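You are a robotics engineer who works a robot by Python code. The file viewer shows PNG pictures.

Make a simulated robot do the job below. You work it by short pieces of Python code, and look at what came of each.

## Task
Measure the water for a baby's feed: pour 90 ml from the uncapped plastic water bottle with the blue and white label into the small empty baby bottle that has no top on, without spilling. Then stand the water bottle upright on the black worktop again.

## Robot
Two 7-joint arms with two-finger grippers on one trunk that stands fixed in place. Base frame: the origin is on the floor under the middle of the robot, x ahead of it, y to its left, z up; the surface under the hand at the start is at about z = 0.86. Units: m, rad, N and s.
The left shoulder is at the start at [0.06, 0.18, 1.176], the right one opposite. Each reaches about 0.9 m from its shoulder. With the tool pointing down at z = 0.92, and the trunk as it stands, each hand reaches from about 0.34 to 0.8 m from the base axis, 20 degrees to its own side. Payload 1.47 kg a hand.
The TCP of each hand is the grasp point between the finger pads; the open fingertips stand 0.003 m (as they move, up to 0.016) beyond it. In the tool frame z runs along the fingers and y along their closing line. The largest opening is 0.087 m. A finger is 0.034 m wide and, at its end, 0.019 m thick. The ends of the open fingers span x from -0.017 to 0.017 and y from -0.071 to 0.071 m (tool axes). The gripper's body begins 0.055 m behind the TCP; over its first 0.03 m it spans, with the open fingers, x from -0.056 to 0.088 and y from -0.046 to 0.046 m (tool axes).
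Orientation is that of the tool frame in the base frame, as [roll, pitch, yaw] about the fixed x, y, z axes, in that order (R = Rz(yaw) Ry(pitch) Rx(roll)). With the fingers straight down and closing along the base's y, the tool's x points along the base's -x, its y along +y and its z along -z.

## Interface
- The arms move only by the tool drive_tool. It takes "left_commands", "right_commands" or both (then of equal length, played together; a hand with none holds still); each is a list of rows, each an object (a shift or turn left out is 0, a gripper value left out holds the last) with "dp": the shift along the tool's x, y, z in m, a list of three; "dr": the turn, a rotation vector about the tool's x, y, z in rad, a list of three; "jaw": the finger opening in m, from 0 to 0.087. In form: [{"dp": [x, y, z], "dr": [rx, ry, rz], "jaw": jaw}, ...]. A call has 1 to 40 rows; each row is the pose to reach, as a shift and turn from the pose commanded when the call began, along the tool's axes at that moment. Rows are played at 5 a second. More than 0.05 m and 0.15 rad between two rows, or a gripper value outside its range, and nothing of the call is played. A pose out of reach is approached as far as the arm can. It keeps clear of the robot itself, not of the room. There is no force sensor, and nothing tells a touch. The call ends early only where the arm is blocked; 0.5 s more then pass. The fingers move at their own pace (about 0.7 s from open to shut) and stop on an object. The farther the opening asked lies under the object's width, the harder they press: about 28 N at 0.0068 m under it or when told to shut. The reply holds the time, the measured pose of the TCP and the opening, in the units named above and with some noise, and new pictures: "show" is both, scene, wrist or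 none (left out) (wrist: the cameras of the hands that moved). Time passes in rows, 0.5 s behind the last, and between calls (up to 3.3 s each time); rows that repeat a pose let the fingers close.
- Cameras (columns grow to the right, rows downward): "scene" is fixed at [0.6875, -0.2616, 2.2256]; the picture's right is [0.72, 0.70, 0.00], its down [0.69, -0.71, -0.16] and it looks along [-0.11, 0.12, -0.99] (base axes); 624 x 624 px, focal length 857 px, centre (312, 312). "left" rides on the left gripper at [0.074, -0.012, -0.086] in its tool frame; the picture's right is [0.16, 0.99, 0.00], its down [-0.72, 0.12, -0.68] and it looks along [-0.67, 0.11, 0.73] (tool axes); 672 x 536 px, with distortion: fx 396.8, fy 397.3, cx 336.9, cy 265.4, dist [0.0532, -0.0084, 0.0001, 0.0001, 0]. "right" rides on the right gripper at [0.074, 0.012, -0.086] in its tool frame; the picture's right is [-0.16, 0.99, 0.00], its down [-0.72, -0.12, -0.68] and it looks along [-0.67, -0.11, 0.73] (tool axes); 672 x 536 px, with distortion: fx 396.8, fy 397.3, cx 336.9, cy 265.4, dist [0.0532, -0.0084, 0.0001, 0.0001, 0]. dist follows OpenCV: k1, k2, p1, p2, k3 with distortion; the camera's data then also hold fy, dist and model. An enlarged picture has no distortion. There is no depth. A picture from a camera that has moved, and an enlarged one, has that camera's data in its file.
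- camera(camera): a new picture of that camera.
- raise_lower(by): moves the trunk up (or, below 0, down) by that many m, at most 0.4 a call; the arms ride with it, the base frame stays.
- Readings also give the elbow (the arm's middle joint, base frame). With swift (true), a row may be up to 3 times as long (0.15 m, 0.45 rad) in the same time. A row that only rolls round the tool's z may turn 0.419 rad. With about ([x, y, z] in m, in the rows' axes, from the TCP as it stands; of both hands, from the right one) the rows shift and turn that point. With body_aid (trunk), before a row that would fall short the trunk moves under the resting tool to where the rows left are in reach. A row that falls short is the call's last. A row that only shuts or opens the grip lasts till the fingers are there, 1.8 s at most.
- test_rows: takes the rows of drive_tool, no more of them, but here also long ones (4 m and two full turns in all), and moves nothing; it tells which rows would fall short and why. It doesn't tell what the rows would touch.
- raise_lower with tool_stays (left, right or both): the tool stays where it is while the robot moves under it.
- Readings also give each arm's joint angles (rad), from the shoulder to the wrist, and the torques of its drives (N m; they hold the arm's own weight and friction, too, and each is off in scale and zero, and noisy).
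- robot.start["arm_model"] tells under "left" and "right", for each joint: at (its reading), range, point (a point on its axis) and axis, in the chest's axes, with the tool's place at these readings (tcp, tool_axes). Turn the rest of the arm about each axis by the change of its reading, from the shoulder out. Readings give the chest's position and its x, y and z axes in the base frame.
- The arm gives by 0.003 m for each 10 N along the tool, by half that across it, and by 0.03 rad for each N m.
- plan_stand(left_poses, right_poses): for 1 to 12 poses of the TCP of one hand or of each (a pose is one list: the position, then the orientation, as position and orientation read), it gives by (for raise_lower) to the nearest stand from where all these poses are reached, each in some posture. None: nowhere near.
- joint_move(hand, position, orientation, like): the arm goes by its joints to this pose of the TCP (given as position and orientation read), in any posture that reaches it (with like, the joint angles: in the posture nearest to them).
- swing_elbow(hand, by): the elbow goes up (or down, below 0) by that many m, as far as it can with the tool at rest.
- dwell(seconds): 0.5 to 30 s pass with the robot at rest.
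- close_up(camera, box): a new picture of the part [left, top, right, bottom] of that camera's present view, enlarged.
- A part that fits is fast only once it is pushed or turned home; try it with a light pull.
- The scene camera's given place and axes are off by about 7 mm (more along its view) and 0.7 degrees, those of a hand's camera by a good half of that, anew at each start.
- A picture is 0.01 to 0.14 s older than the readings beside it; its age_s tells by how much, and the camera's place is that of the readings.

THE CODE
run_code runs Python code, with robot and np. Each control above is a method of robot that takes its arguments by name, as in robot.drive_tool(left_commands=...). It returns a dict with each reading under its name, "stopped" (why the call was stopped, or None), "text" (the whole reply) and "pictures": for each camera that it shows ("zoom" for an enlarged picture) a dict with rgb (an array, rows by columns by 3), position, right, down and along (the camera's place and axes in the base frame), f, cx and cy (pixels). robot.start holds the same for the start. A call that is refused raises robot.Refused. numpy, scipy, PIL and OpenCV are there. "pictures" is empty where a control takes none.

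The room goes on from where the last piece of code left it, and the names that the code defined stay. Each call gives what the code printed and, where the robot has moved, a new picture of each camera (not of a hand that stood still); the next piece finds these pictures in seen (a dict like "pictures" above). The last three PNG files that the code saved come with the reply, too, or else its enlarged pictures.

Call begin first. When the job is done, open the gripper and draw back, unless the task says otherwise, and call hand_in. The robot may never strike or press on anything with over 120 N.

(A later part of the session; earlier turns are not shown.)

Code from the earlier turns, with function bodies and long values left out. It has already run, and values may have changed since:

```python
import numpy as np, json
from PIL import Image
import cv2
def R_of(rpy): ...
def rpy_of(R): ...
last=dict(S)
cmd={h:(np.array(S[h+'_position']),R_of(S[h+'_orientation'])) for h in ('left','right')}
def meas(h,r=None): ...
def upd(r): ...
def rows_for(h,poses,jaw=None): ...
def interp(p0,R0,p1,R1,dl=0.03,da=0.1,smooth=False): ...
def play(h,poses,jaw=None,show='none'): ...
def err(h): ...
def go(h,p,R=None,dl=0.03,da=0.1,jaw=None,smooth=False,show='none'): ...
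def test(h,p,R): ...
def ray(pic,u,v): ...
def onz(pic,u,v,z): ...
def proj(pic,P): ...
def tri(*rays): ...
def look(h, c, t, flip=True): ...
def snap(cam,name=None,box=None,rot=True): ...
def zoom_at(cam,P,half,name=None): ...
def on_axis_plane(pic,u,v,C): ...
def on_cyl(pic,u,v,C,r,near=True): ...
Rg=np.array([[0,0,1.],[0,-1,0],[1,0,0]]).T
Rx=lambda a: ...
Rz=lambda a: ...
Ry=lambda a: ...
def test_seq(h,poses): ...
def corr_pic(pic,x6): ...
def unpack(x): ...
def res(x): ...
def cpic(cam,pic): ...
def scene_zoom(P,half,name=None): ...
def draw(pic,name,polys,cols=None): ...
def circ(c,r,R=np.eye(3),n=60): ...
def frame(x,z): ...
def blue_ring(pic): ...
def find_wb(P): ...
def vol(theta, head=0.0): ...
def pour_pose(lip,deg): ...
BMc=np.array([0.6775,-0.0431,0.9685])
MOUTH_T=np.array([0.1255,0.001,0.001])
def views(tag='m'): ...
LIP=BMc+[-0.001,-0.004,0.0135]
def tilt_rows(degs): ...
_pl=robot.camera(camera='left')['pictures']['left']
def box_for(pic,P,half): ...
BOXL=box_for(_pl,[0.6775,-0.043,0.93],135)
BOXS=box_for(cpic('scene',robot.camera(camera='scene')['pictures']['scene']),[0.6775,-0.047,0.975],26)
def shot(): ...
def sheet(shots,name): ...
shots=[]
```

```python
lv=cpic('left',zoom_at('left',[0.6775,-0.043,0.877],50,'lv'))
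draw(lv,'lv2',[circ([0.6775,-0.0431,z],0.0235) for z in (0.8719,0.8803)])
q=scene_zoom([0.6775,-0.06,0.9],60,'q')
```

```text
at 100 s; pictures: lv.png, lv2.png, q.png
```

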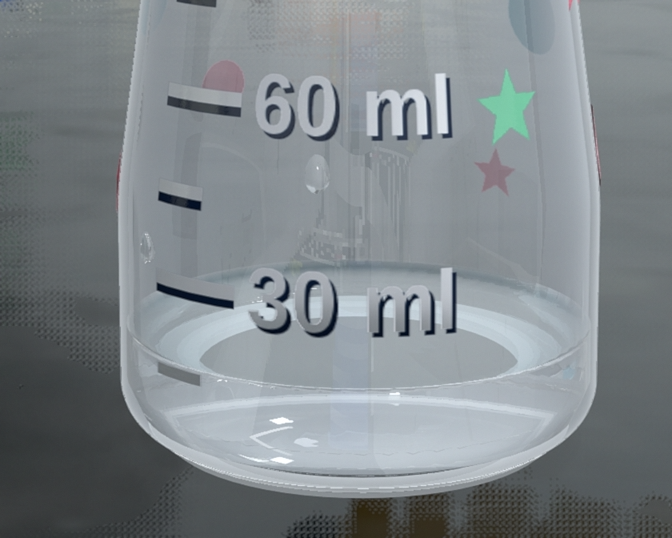

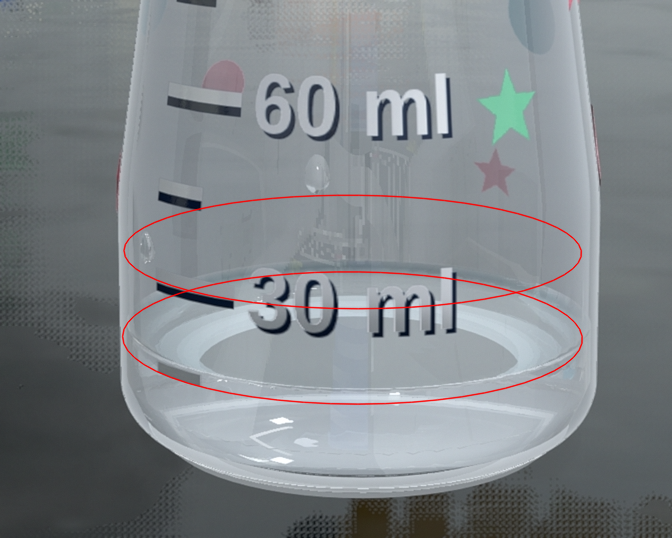

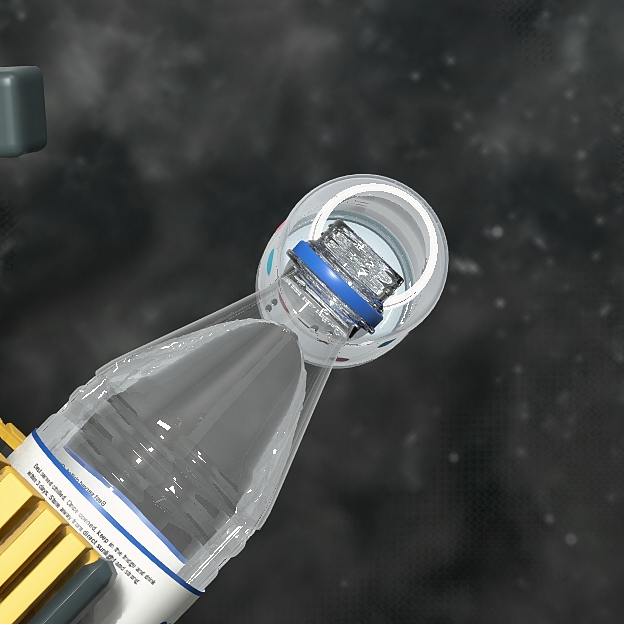

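```python
from scipy.optimize import brentq
from scipy.interpolate import RegularGridInterpolator
TH=np.arange(76,93,0.5); HD=np.arange(-0.016,0.0121,0.001)
VT=np.array([[vol(np.radians(t),h_) for h_ in HD] for t in TH])
def head(V,th):
    i=np.clip((th-TH[0])/0.5,0,len(TH)-1.001); i0=int(i); row=VT[i0]*(1-(i-i0))+VT[i0+1]*(i-i0)
    return np.interp(V,row,HD)
def sim(track,V,k):
    ts,ths=np.array(track).T; out=0
    for t in np.arange(ts[0],ts[-1]+1,0.01):
        th=np.interp(t-0.27,ts,ths); h_=max(0,head(V-out,th)); out+=k*h_**2*1e6*0.01
    return out
tr1=[(95.4,80),(95.6,81.5),(95.8,83),(96.0,84),(96.2,84.5),(96.5,84.5),(96.7,84.6),(96.9,84.6),(97.1,84.7),(97.3,84.7),(97.5,82),(97.7,79.5)]
for V in (305,310,316,322):
    k=brentq(lambda k:sim(tr1,V,k)-15,0.05,3); 
    tr2=[(0,79.5),(0.2,81.5),(0.4,83.2),(0.6,84.4),(0.8,85.0),(1.1,85.0),(5.1,86.7),(5.3,84),(5.5,81.5)]
    print(V,k,sim(tr2,V-15,k))
TRK=[]
def tilt_log(degs):
    t0=last['t']; r=tilt_rows(degs)
    for i,d in enumerate(degs): TRK.append((t0+0.2*(i+1),d))
    TRK.append((max(last['t'],TRK[-1][0]+1e-3),degs[-1])); return r
upd(robot.dwell(seconds=0.5)); TRK=[(last['t'],79.5)]
shots=[]
tilt_log([81.5,83.2,84.4,85.0]); t0=last['t']
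while last['t']-t0<3.9:
    d=85.0+1.7*(last['t']-t0+0.4)/4
    tilt_log([d-0.17,d-0.08,d]); shots.append(shot())
tilt_log([84,81.5]); upd(robot.dwell(seconds=2)); shots=shots[-4:]+[shot()]
print(TRK); sheet(shots,'pulse2'); TRK2=list(TRK)
lv=cpic('left',zoom_at('left',[0.6775,-0.043,0.905],50,'lv'))
```

```text
305 0.7915906055335267 44.59765452161427
310 0.6163774754685023 44.55356113528641
316 0.4718953508620732 44.44815792517476
322 0.37167681428691524 44.30176251329855
[(100.3, 79.5), (100.5, 81.5), (100.7, 83.2), (100.89999999999999, 84.4), (101.1, 85.0), (101.6, 85.0), (101.8, 85.0), (102.0, 85.09), (102.19999999999999, 85.17), (102.3, 85.17), (102.5, 85.2975), (102.7, 85.3875), (102.89999999999999, 85.4675), (103.1, 85.4675), (103.3, 85.6375), (103.5, 85.7275), (103.69999999999999, 85.8075), (103.9, 85.8075), (104.10000000000001, 85.9775), (104.30000000000001, 86.06750000000001), (104.5, 86.14750000000001), (104.7, 86.14750000000001), (104.9, 86.3175), (105.10000000000001, 86.4075), (105.3, 86.4875), (105.5, 86.4875), (105.7, 84), (105.9, 81.5), (106.3, 81.5)]
at 108 s; pictures: scene, right, pulse2.png, lv.png
```

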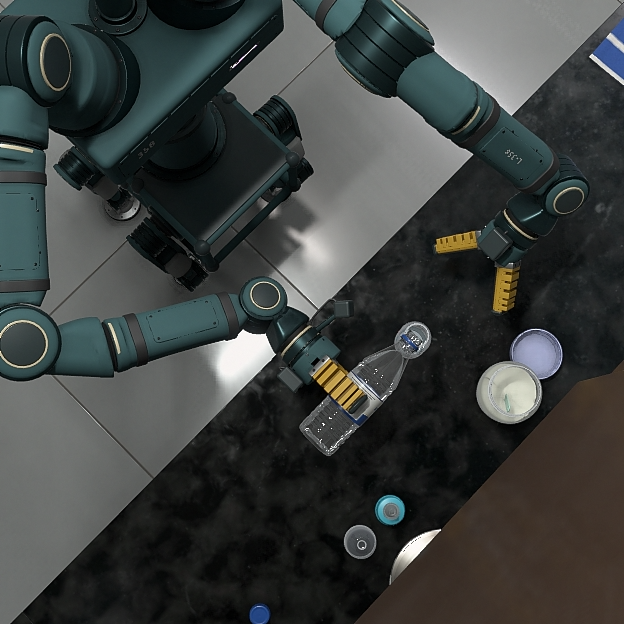

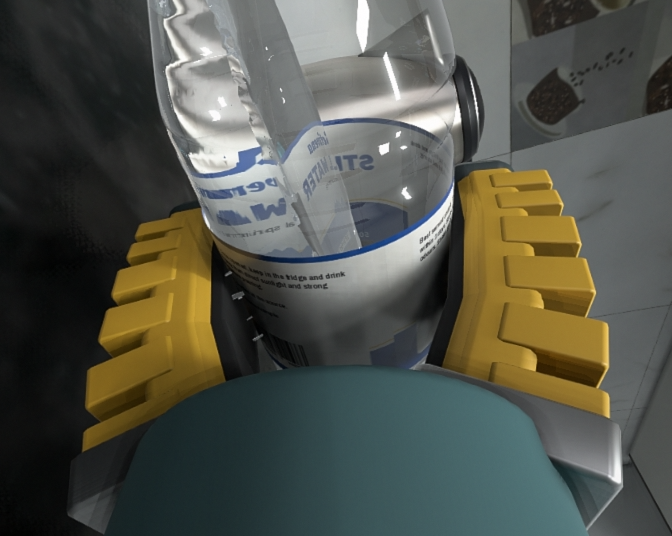

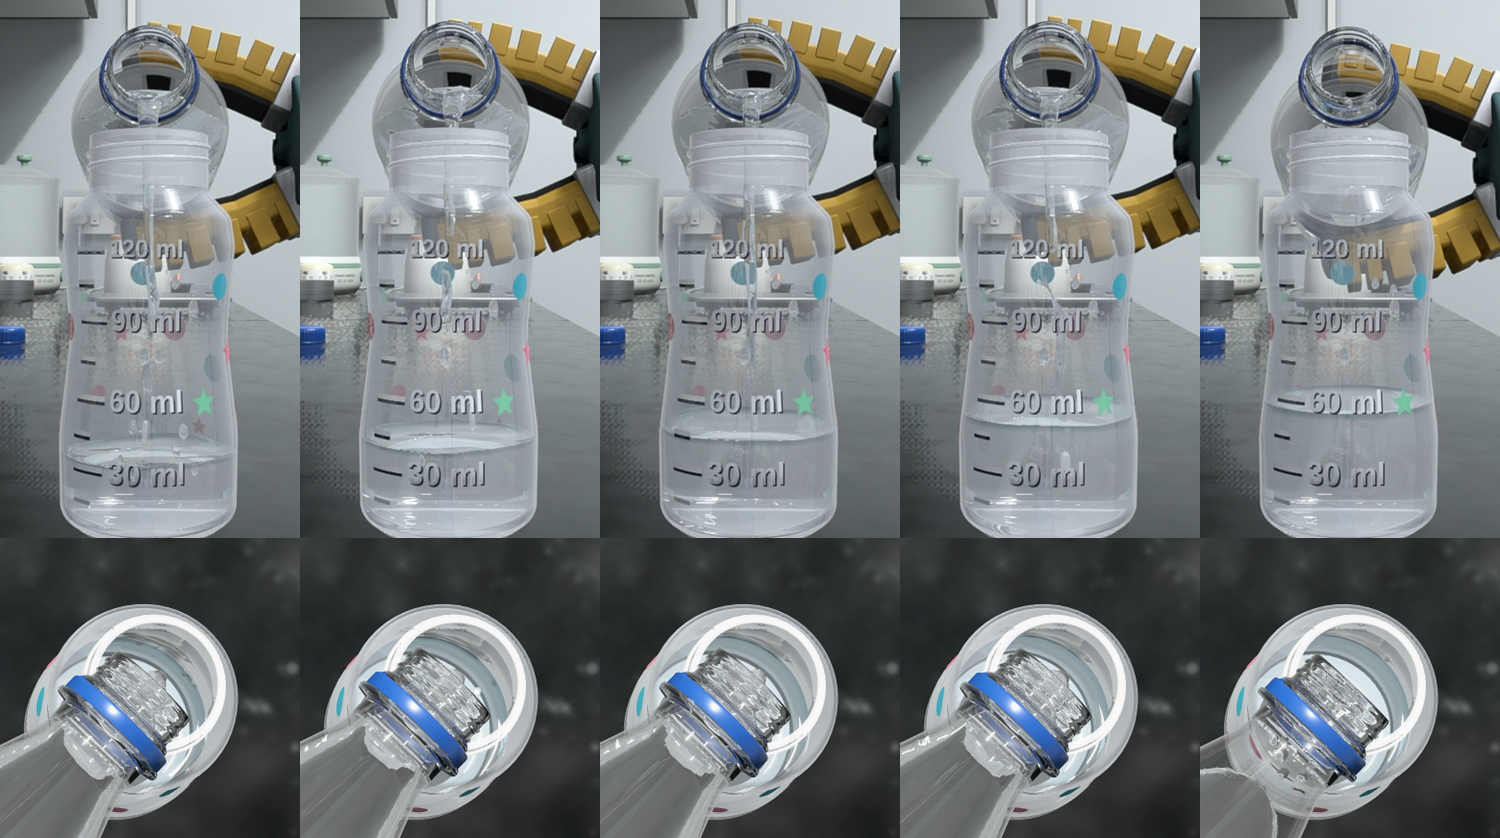

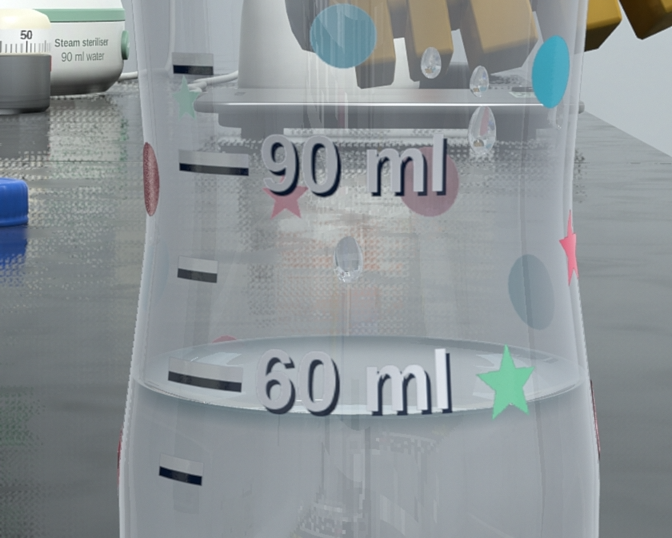

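```python
for V in (305,316,325):
    k=brentq(lambda k:sim(TRK2,V-15,k)-40.2,0.05,3)
    out=[]
    for n in (10,12,14,16):
        degs=[83.3,85,86.2,86.8]+list(86.8+0.075*np.arange(1,n+1))+[85.5,83]
        tr=[(0,81.5)]+[(0.2*(i+1),d) for i,d in enumerate(degs)]
        out.append(round(sim(tr,V-55.2,k),1))
    print(V,round(k,3),'p1',round(sim(tr1,V,k),1),out)
V=316;k=brentq(lambda k:sim(TRK2,V-15,k)-40.2,0.05,3)
def plan(n): return [83.3,85,86.2,86.8]+list(86.8+0.075*np.arange(1,n+1))+[85.5,83]
def pred(n): return sim([(0,81.5)]+[(0.2*(i+1),d) for i,d in enumerate(plan(n))],V-55.2,k)
n=max(n for n in range(5,30) if pred(n)<=33.5); print(n,pred(n))
tilt_rows(plan(n)); upd(robot.dwell(seconds=2.5))
lv=cpic('left',zoom_at('left',[0.6775,-0.043,0.915],45,'lv'))
sheet([shot()],'pulse3')
```

```text
305 0.718 p1 14.0 [np.float64(22.9), np.float64(26.6), np.float64(30.3), np.float64(34.0)]
316 0.43 p1 14.0 [np.float64(22.5), np.float64(26.2), np.float64(29.9), np.float64(33.6)]
325 0.305 p1 14.0 [np.float64(22.3), np.float64(26.0), np.float64(29.6), np.float64(33.3)]
15 31.756010090328093
at 116 s; pictures: scene, right, lv.png, pulse3.png
```

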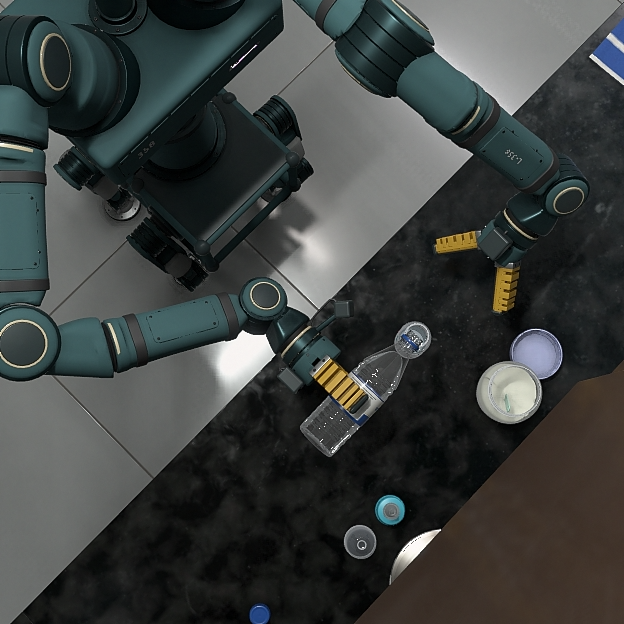

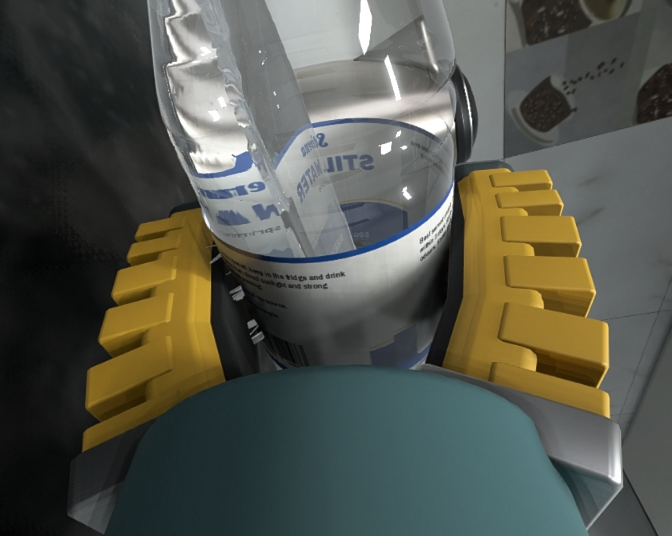

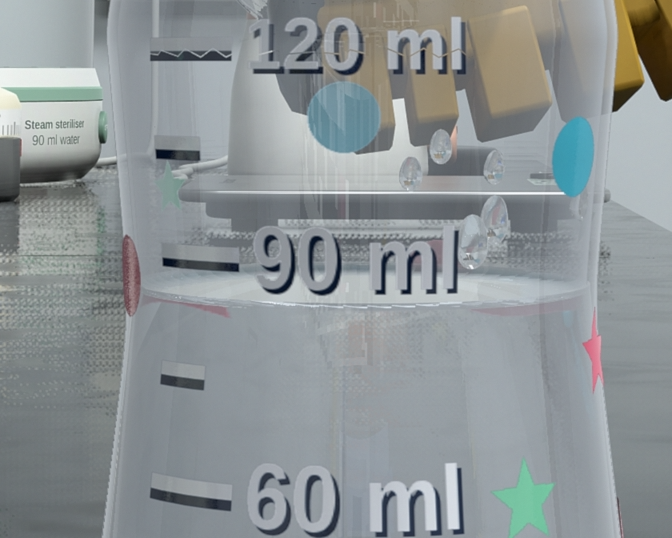

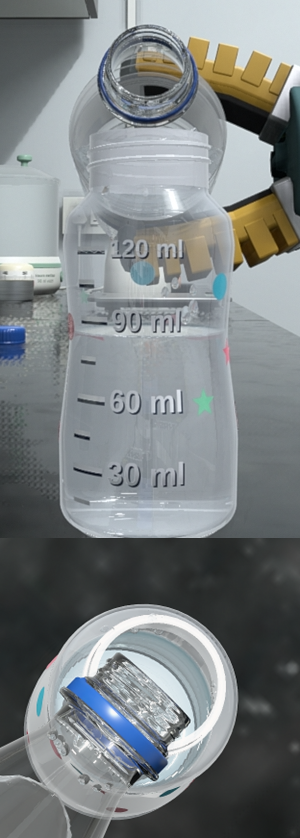

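```python
def trk(start,degs): return [(0,start)]+[(0.2*(i+1),d) for i,d in enumerate(degs)]
# offset of the effective volume that explains pulse 3
dV=brentq(lambda dv:sim(trk(81.5,plan(15)),V-55.2+dv,k)-28.9,-20,20); print('dV',dV)
Vn=V-84.1+dV
def plan4(top): return [84.5,86,top-0.5,top,top,top,top,top,85.5,83.5]
top=brentq(lambda t:sim(trk(83,plan4(t)),Vn,k)-5.6,86.6,89); print(top,head(Vn,top))
tilt_rows(plan4(top)); upd(robot.dwell(seconds=3))
lv=cpic('left',zoom_at('left',[0.6775,-0.043,0.915],45,'lv'))
```

```text
dV -4.044659314387347
87.60941616119919 0.0038051753145479095
at 121 s; pictures: scene, lv.png
```

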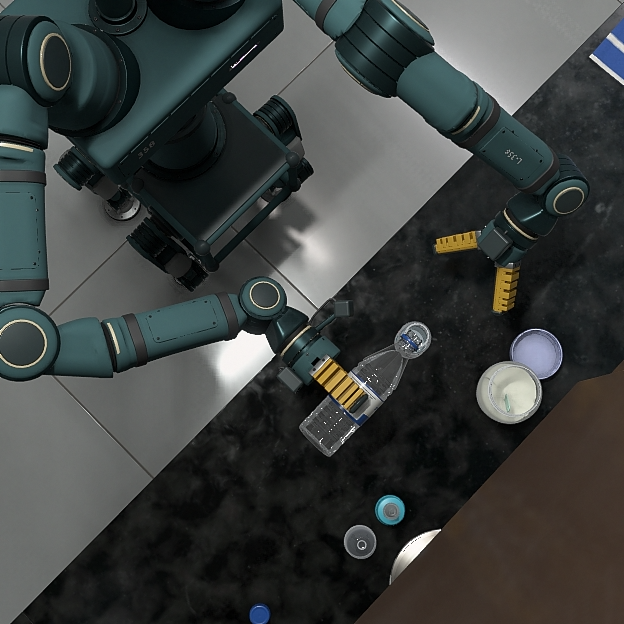

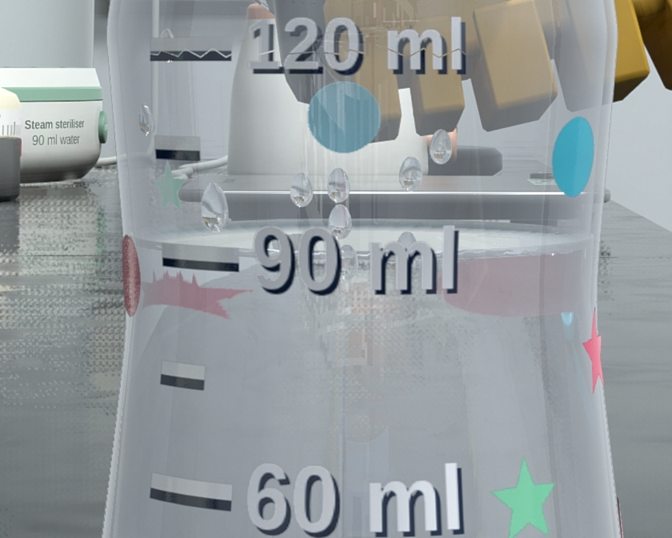

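```python
go('right',*pour_pose(BMc+[-0.001,-0.004,0.020],77),dl=0.004,da=0.025,smooth=True)
upd(robot.dwell(seconds=1.0))
go('right',*pour_pose(BMc+[0,-0.012,0.045],66),dl=0.008,da=0.04,smooth=True)
go('right',[0.66,-0.26,1.0],Rg,dl=0.012,da=0.06,smooth=True)
go('right',[0.652,-0.272,0.957],Rg,dl=0.01,smooth=True)
n0=cpic('right',snap('right','n0',rot=False))
print(find_wb([0.65,-0.272]),last['right_joint torques'])
```

```text
right at [ 0.6763 -0.1725  0.9704] err [ 0.0008 -0.0009  0.0006] [ 0.0021 -0.0047  0.0001] open 0.0586 t 122.6
right at [ 0.6771 -0.172   0.971 ] err [ 0.0006  0.0017 -0.0004] [-0.0009 -0.0026  0.0011] open 0.0586 t 125.4
right at [ 0.6616 -0.2609  0.9995] err [ 0.0016 -0.0009 -0.0005] [-0.002  -0.0032 -0.0026] open 0.0586 t 131.6
right at [ 0.6518 -0.2719  0.9568] err [-0.0002  0.0001 -0.0002] [-0.004  -0.0055 -0.0016] open 0.0586 t 133.4
(array([ 0.6498, -0.2714,  1.059 ]), np.int64(3071)) [-4.62, -15.88, 10.95, 5.74, -1.1, 0.07, 0.13]
at 133 s; pictures: scene, right, n0.png
```

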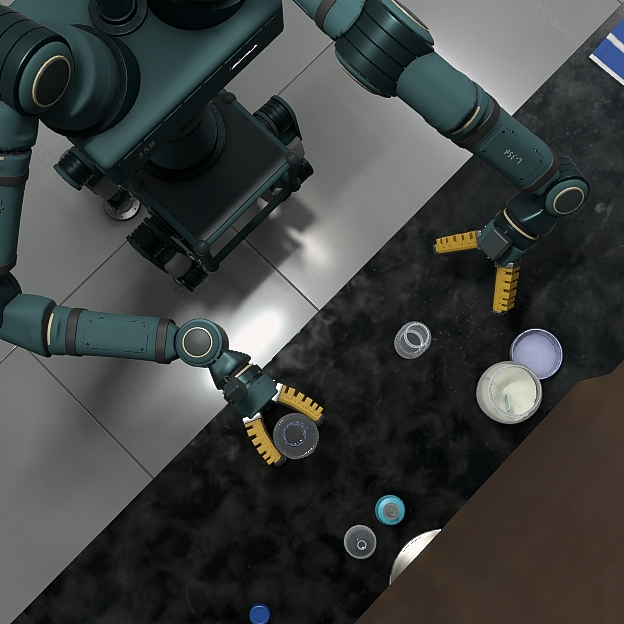

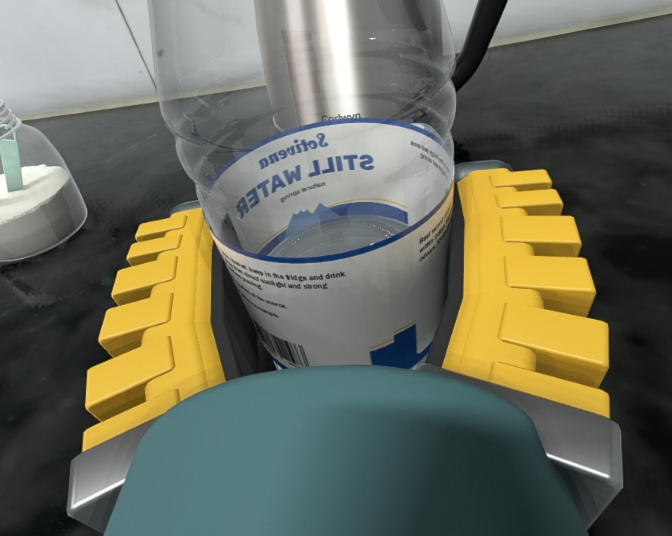

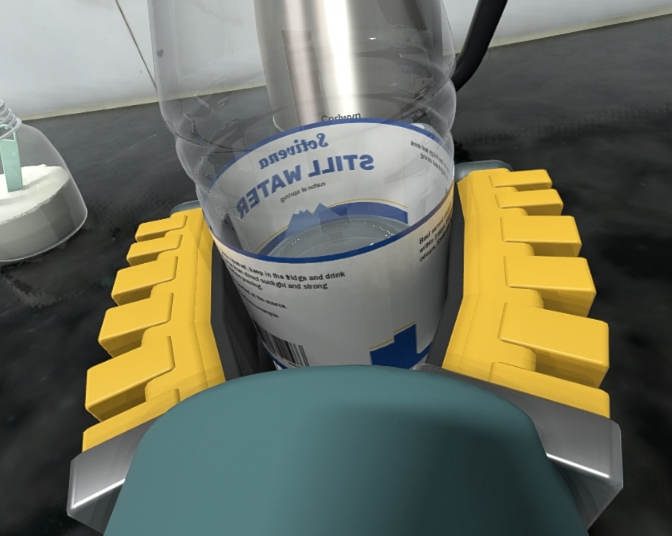

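```python
go('right',[0.652,-0.272,0.9495],Rg,dl=0.002); print(last['right_joint torques'])
go('right',[0.652,-0.272,0.9462],Rg,dl=0.001); print(last['right_joint torques'])
play('right',[cmd['right']]*2,jaw=0.066); print(last['right_opening'])
play('right',[cmd['right']]*3,jaw=0.087); print(last['right_opening'],last['right_joint torques'])
upd(robot.dwell(seconds=1.0))
print(find_wb([0.65,-0.272]))
p,R=meas('right'); e0=scene_zoom(p-[0.02,0,0],65,'e0')
```

```text
right at [ 0.6537 -0.2721  0.9491] err [ 0.0017 -0.0001 -0.0004] [-0.0031 -0.0049 -0.0026] open 0.0586 t 134.6
[-5.18, -16.44, 11.01, 5.45, -1.1, 0.04, 0.06]
right at [ 0.6532 -0.2721  0.9472] err [ 0.0012 -0.0001  0.001 ] [-0.0047 -0.0062 -0.0016] open 0.0586 t 135.6
[-5.27, -15.01, 10.36, 5.48, -1.24, 0.09, 0.14]
0.0675
0.0867 [-4.62, -14.99, 9.7, 5.26, -0.87, -0.05, 0.04]
(array([ 0.6515, -0.2729,  1.059 ]), np.int64(3227))
at 139 s; pictures: scene, right, e0.png
```

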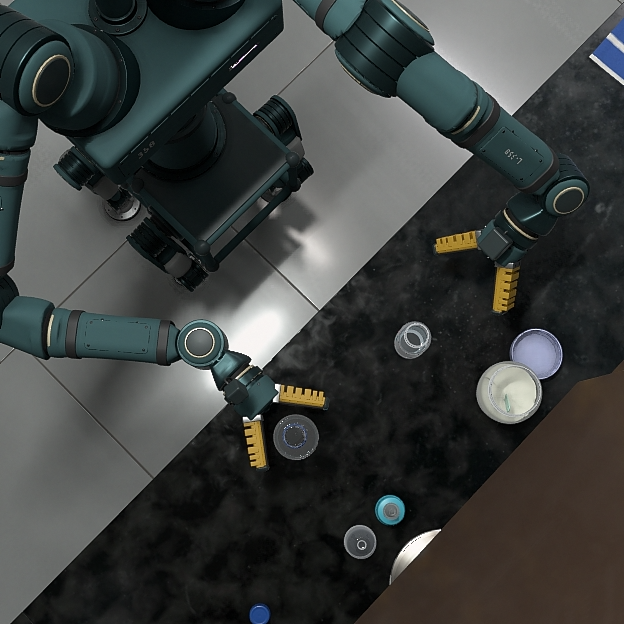

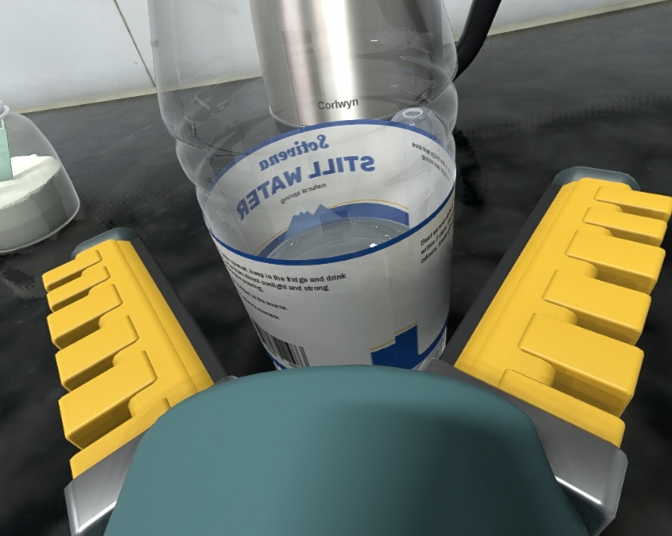

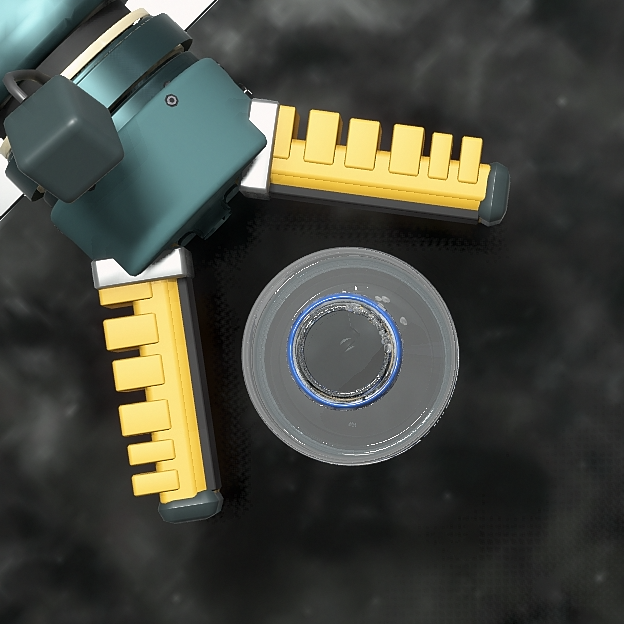

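```python
go('right',[0.53,-0.272,0.95],Rg,dl=0.015,smooth=True)
go('right',[0.51,-0.30,1.06],Rg,smooth=True)
fin=cpic('left',zoom_at('left',[0.6775,-0.043,0.915],110,'fin'))
go('left',cmd['left'][0]+[-0.03,0.08,0.12],smooth=True)
go('left',[0.55,0.22,1.15],smooth=True)
upd(robot.dwell(seconds=2))
print(find_wb([0.65,-0.272]))
q=scene_zoom([0.67,-0.09,0.87],80,'q')
q2=scene_zoom([0.70,-0.31,0.87],80,'q2')
```

```text
right at [ 0.5311 -0.2711  0.9508] err [0.0011 0.0009 0.0008] [ 0.0037  0.001  -0.0024] open 0.0867 t 141.5
right at [ 0.5121 -0.2993  1.0601] err [0.0021 0.0007 0.0001] [ 0.0036  0.0013 -0.0034] open 0.0867 t 143.3
left at [0.6469 0.157  1.0655] err [ 0.0004  0.0006 -0.0004] [ 0.002  -0.0003 -0.0016] open 0.0868 t 145.4
left at [0.5483 0.2194 1.1494] err [-0.0017 -0.0006 -0.0006] [ 0.0008 -0.0012 -0.001 ] open 0.0868 t 147.2
(array([ 0.6515, -0.273 ,  1.059 ]), np.int64(3191))
at 149 s; pictures: scene, right, left, fin.png, q.png, q2.png
```

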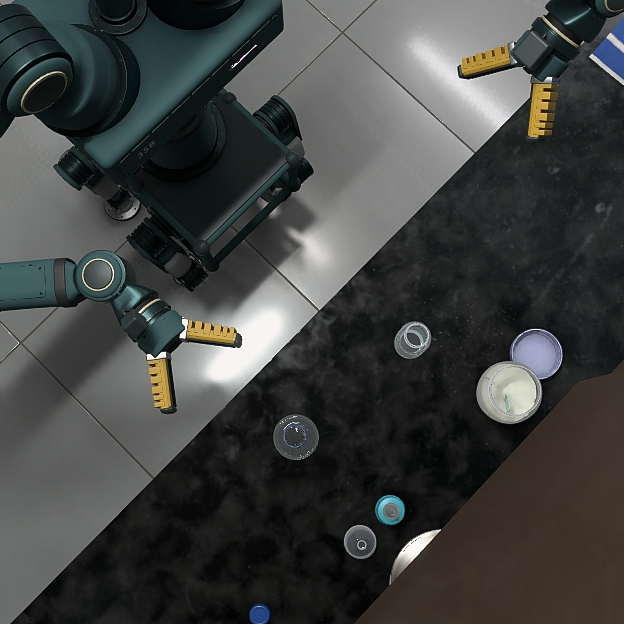

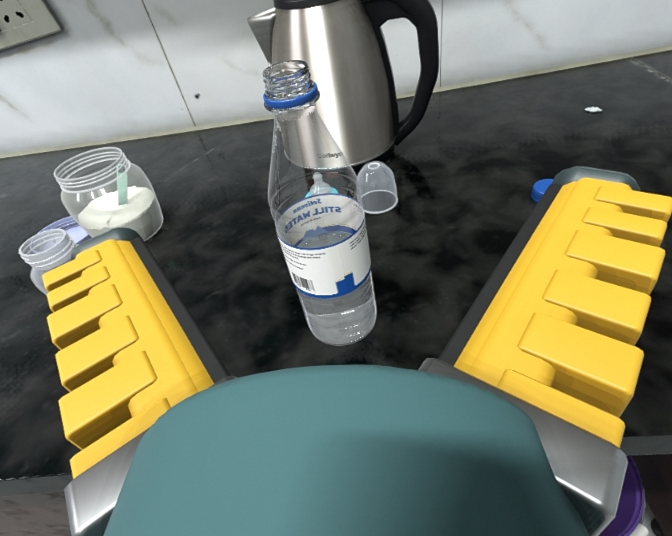

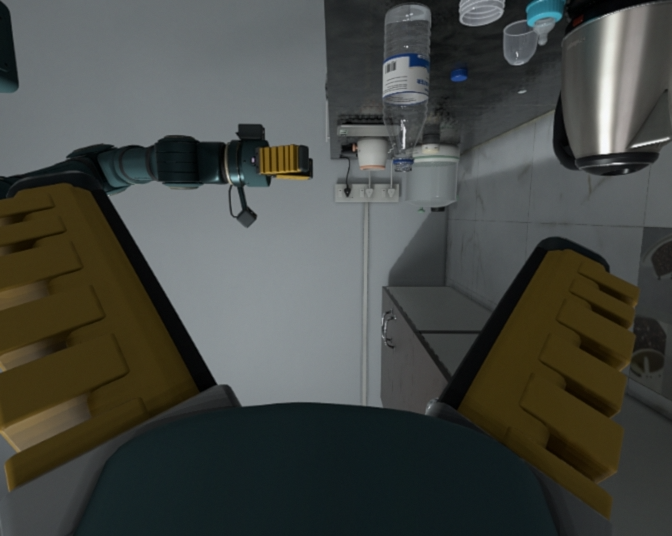

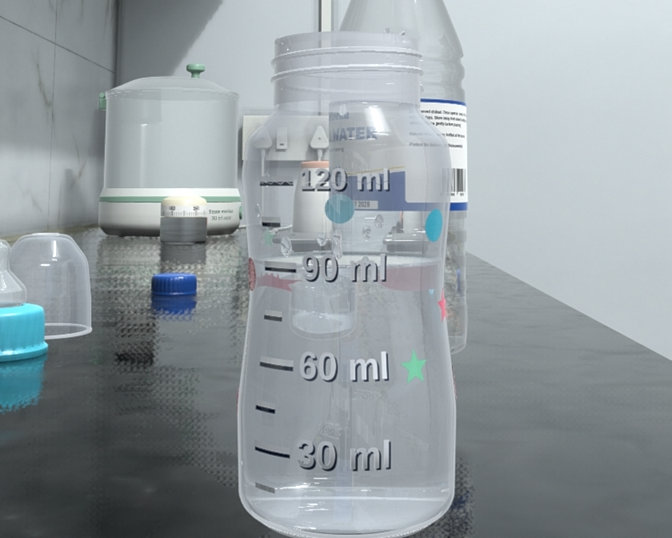

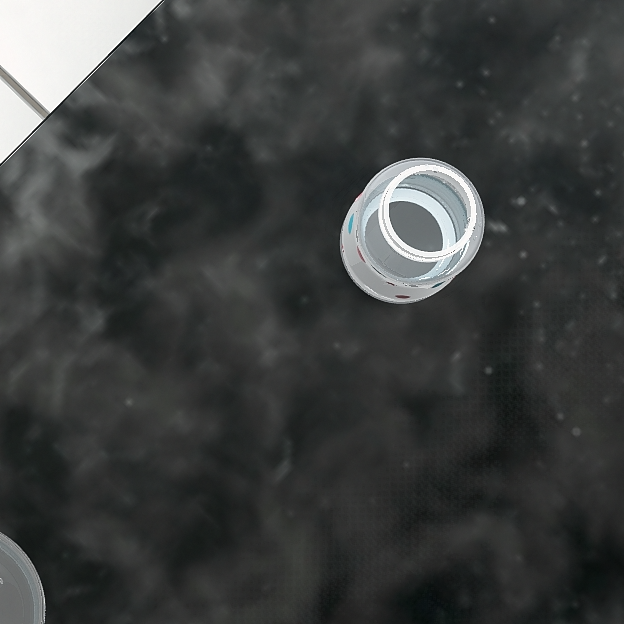

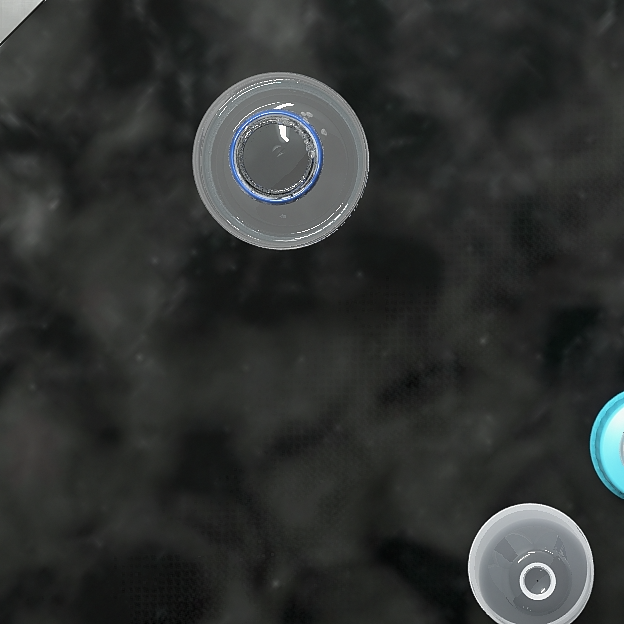

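Request:
hand_in()

```text
Handed in.
```

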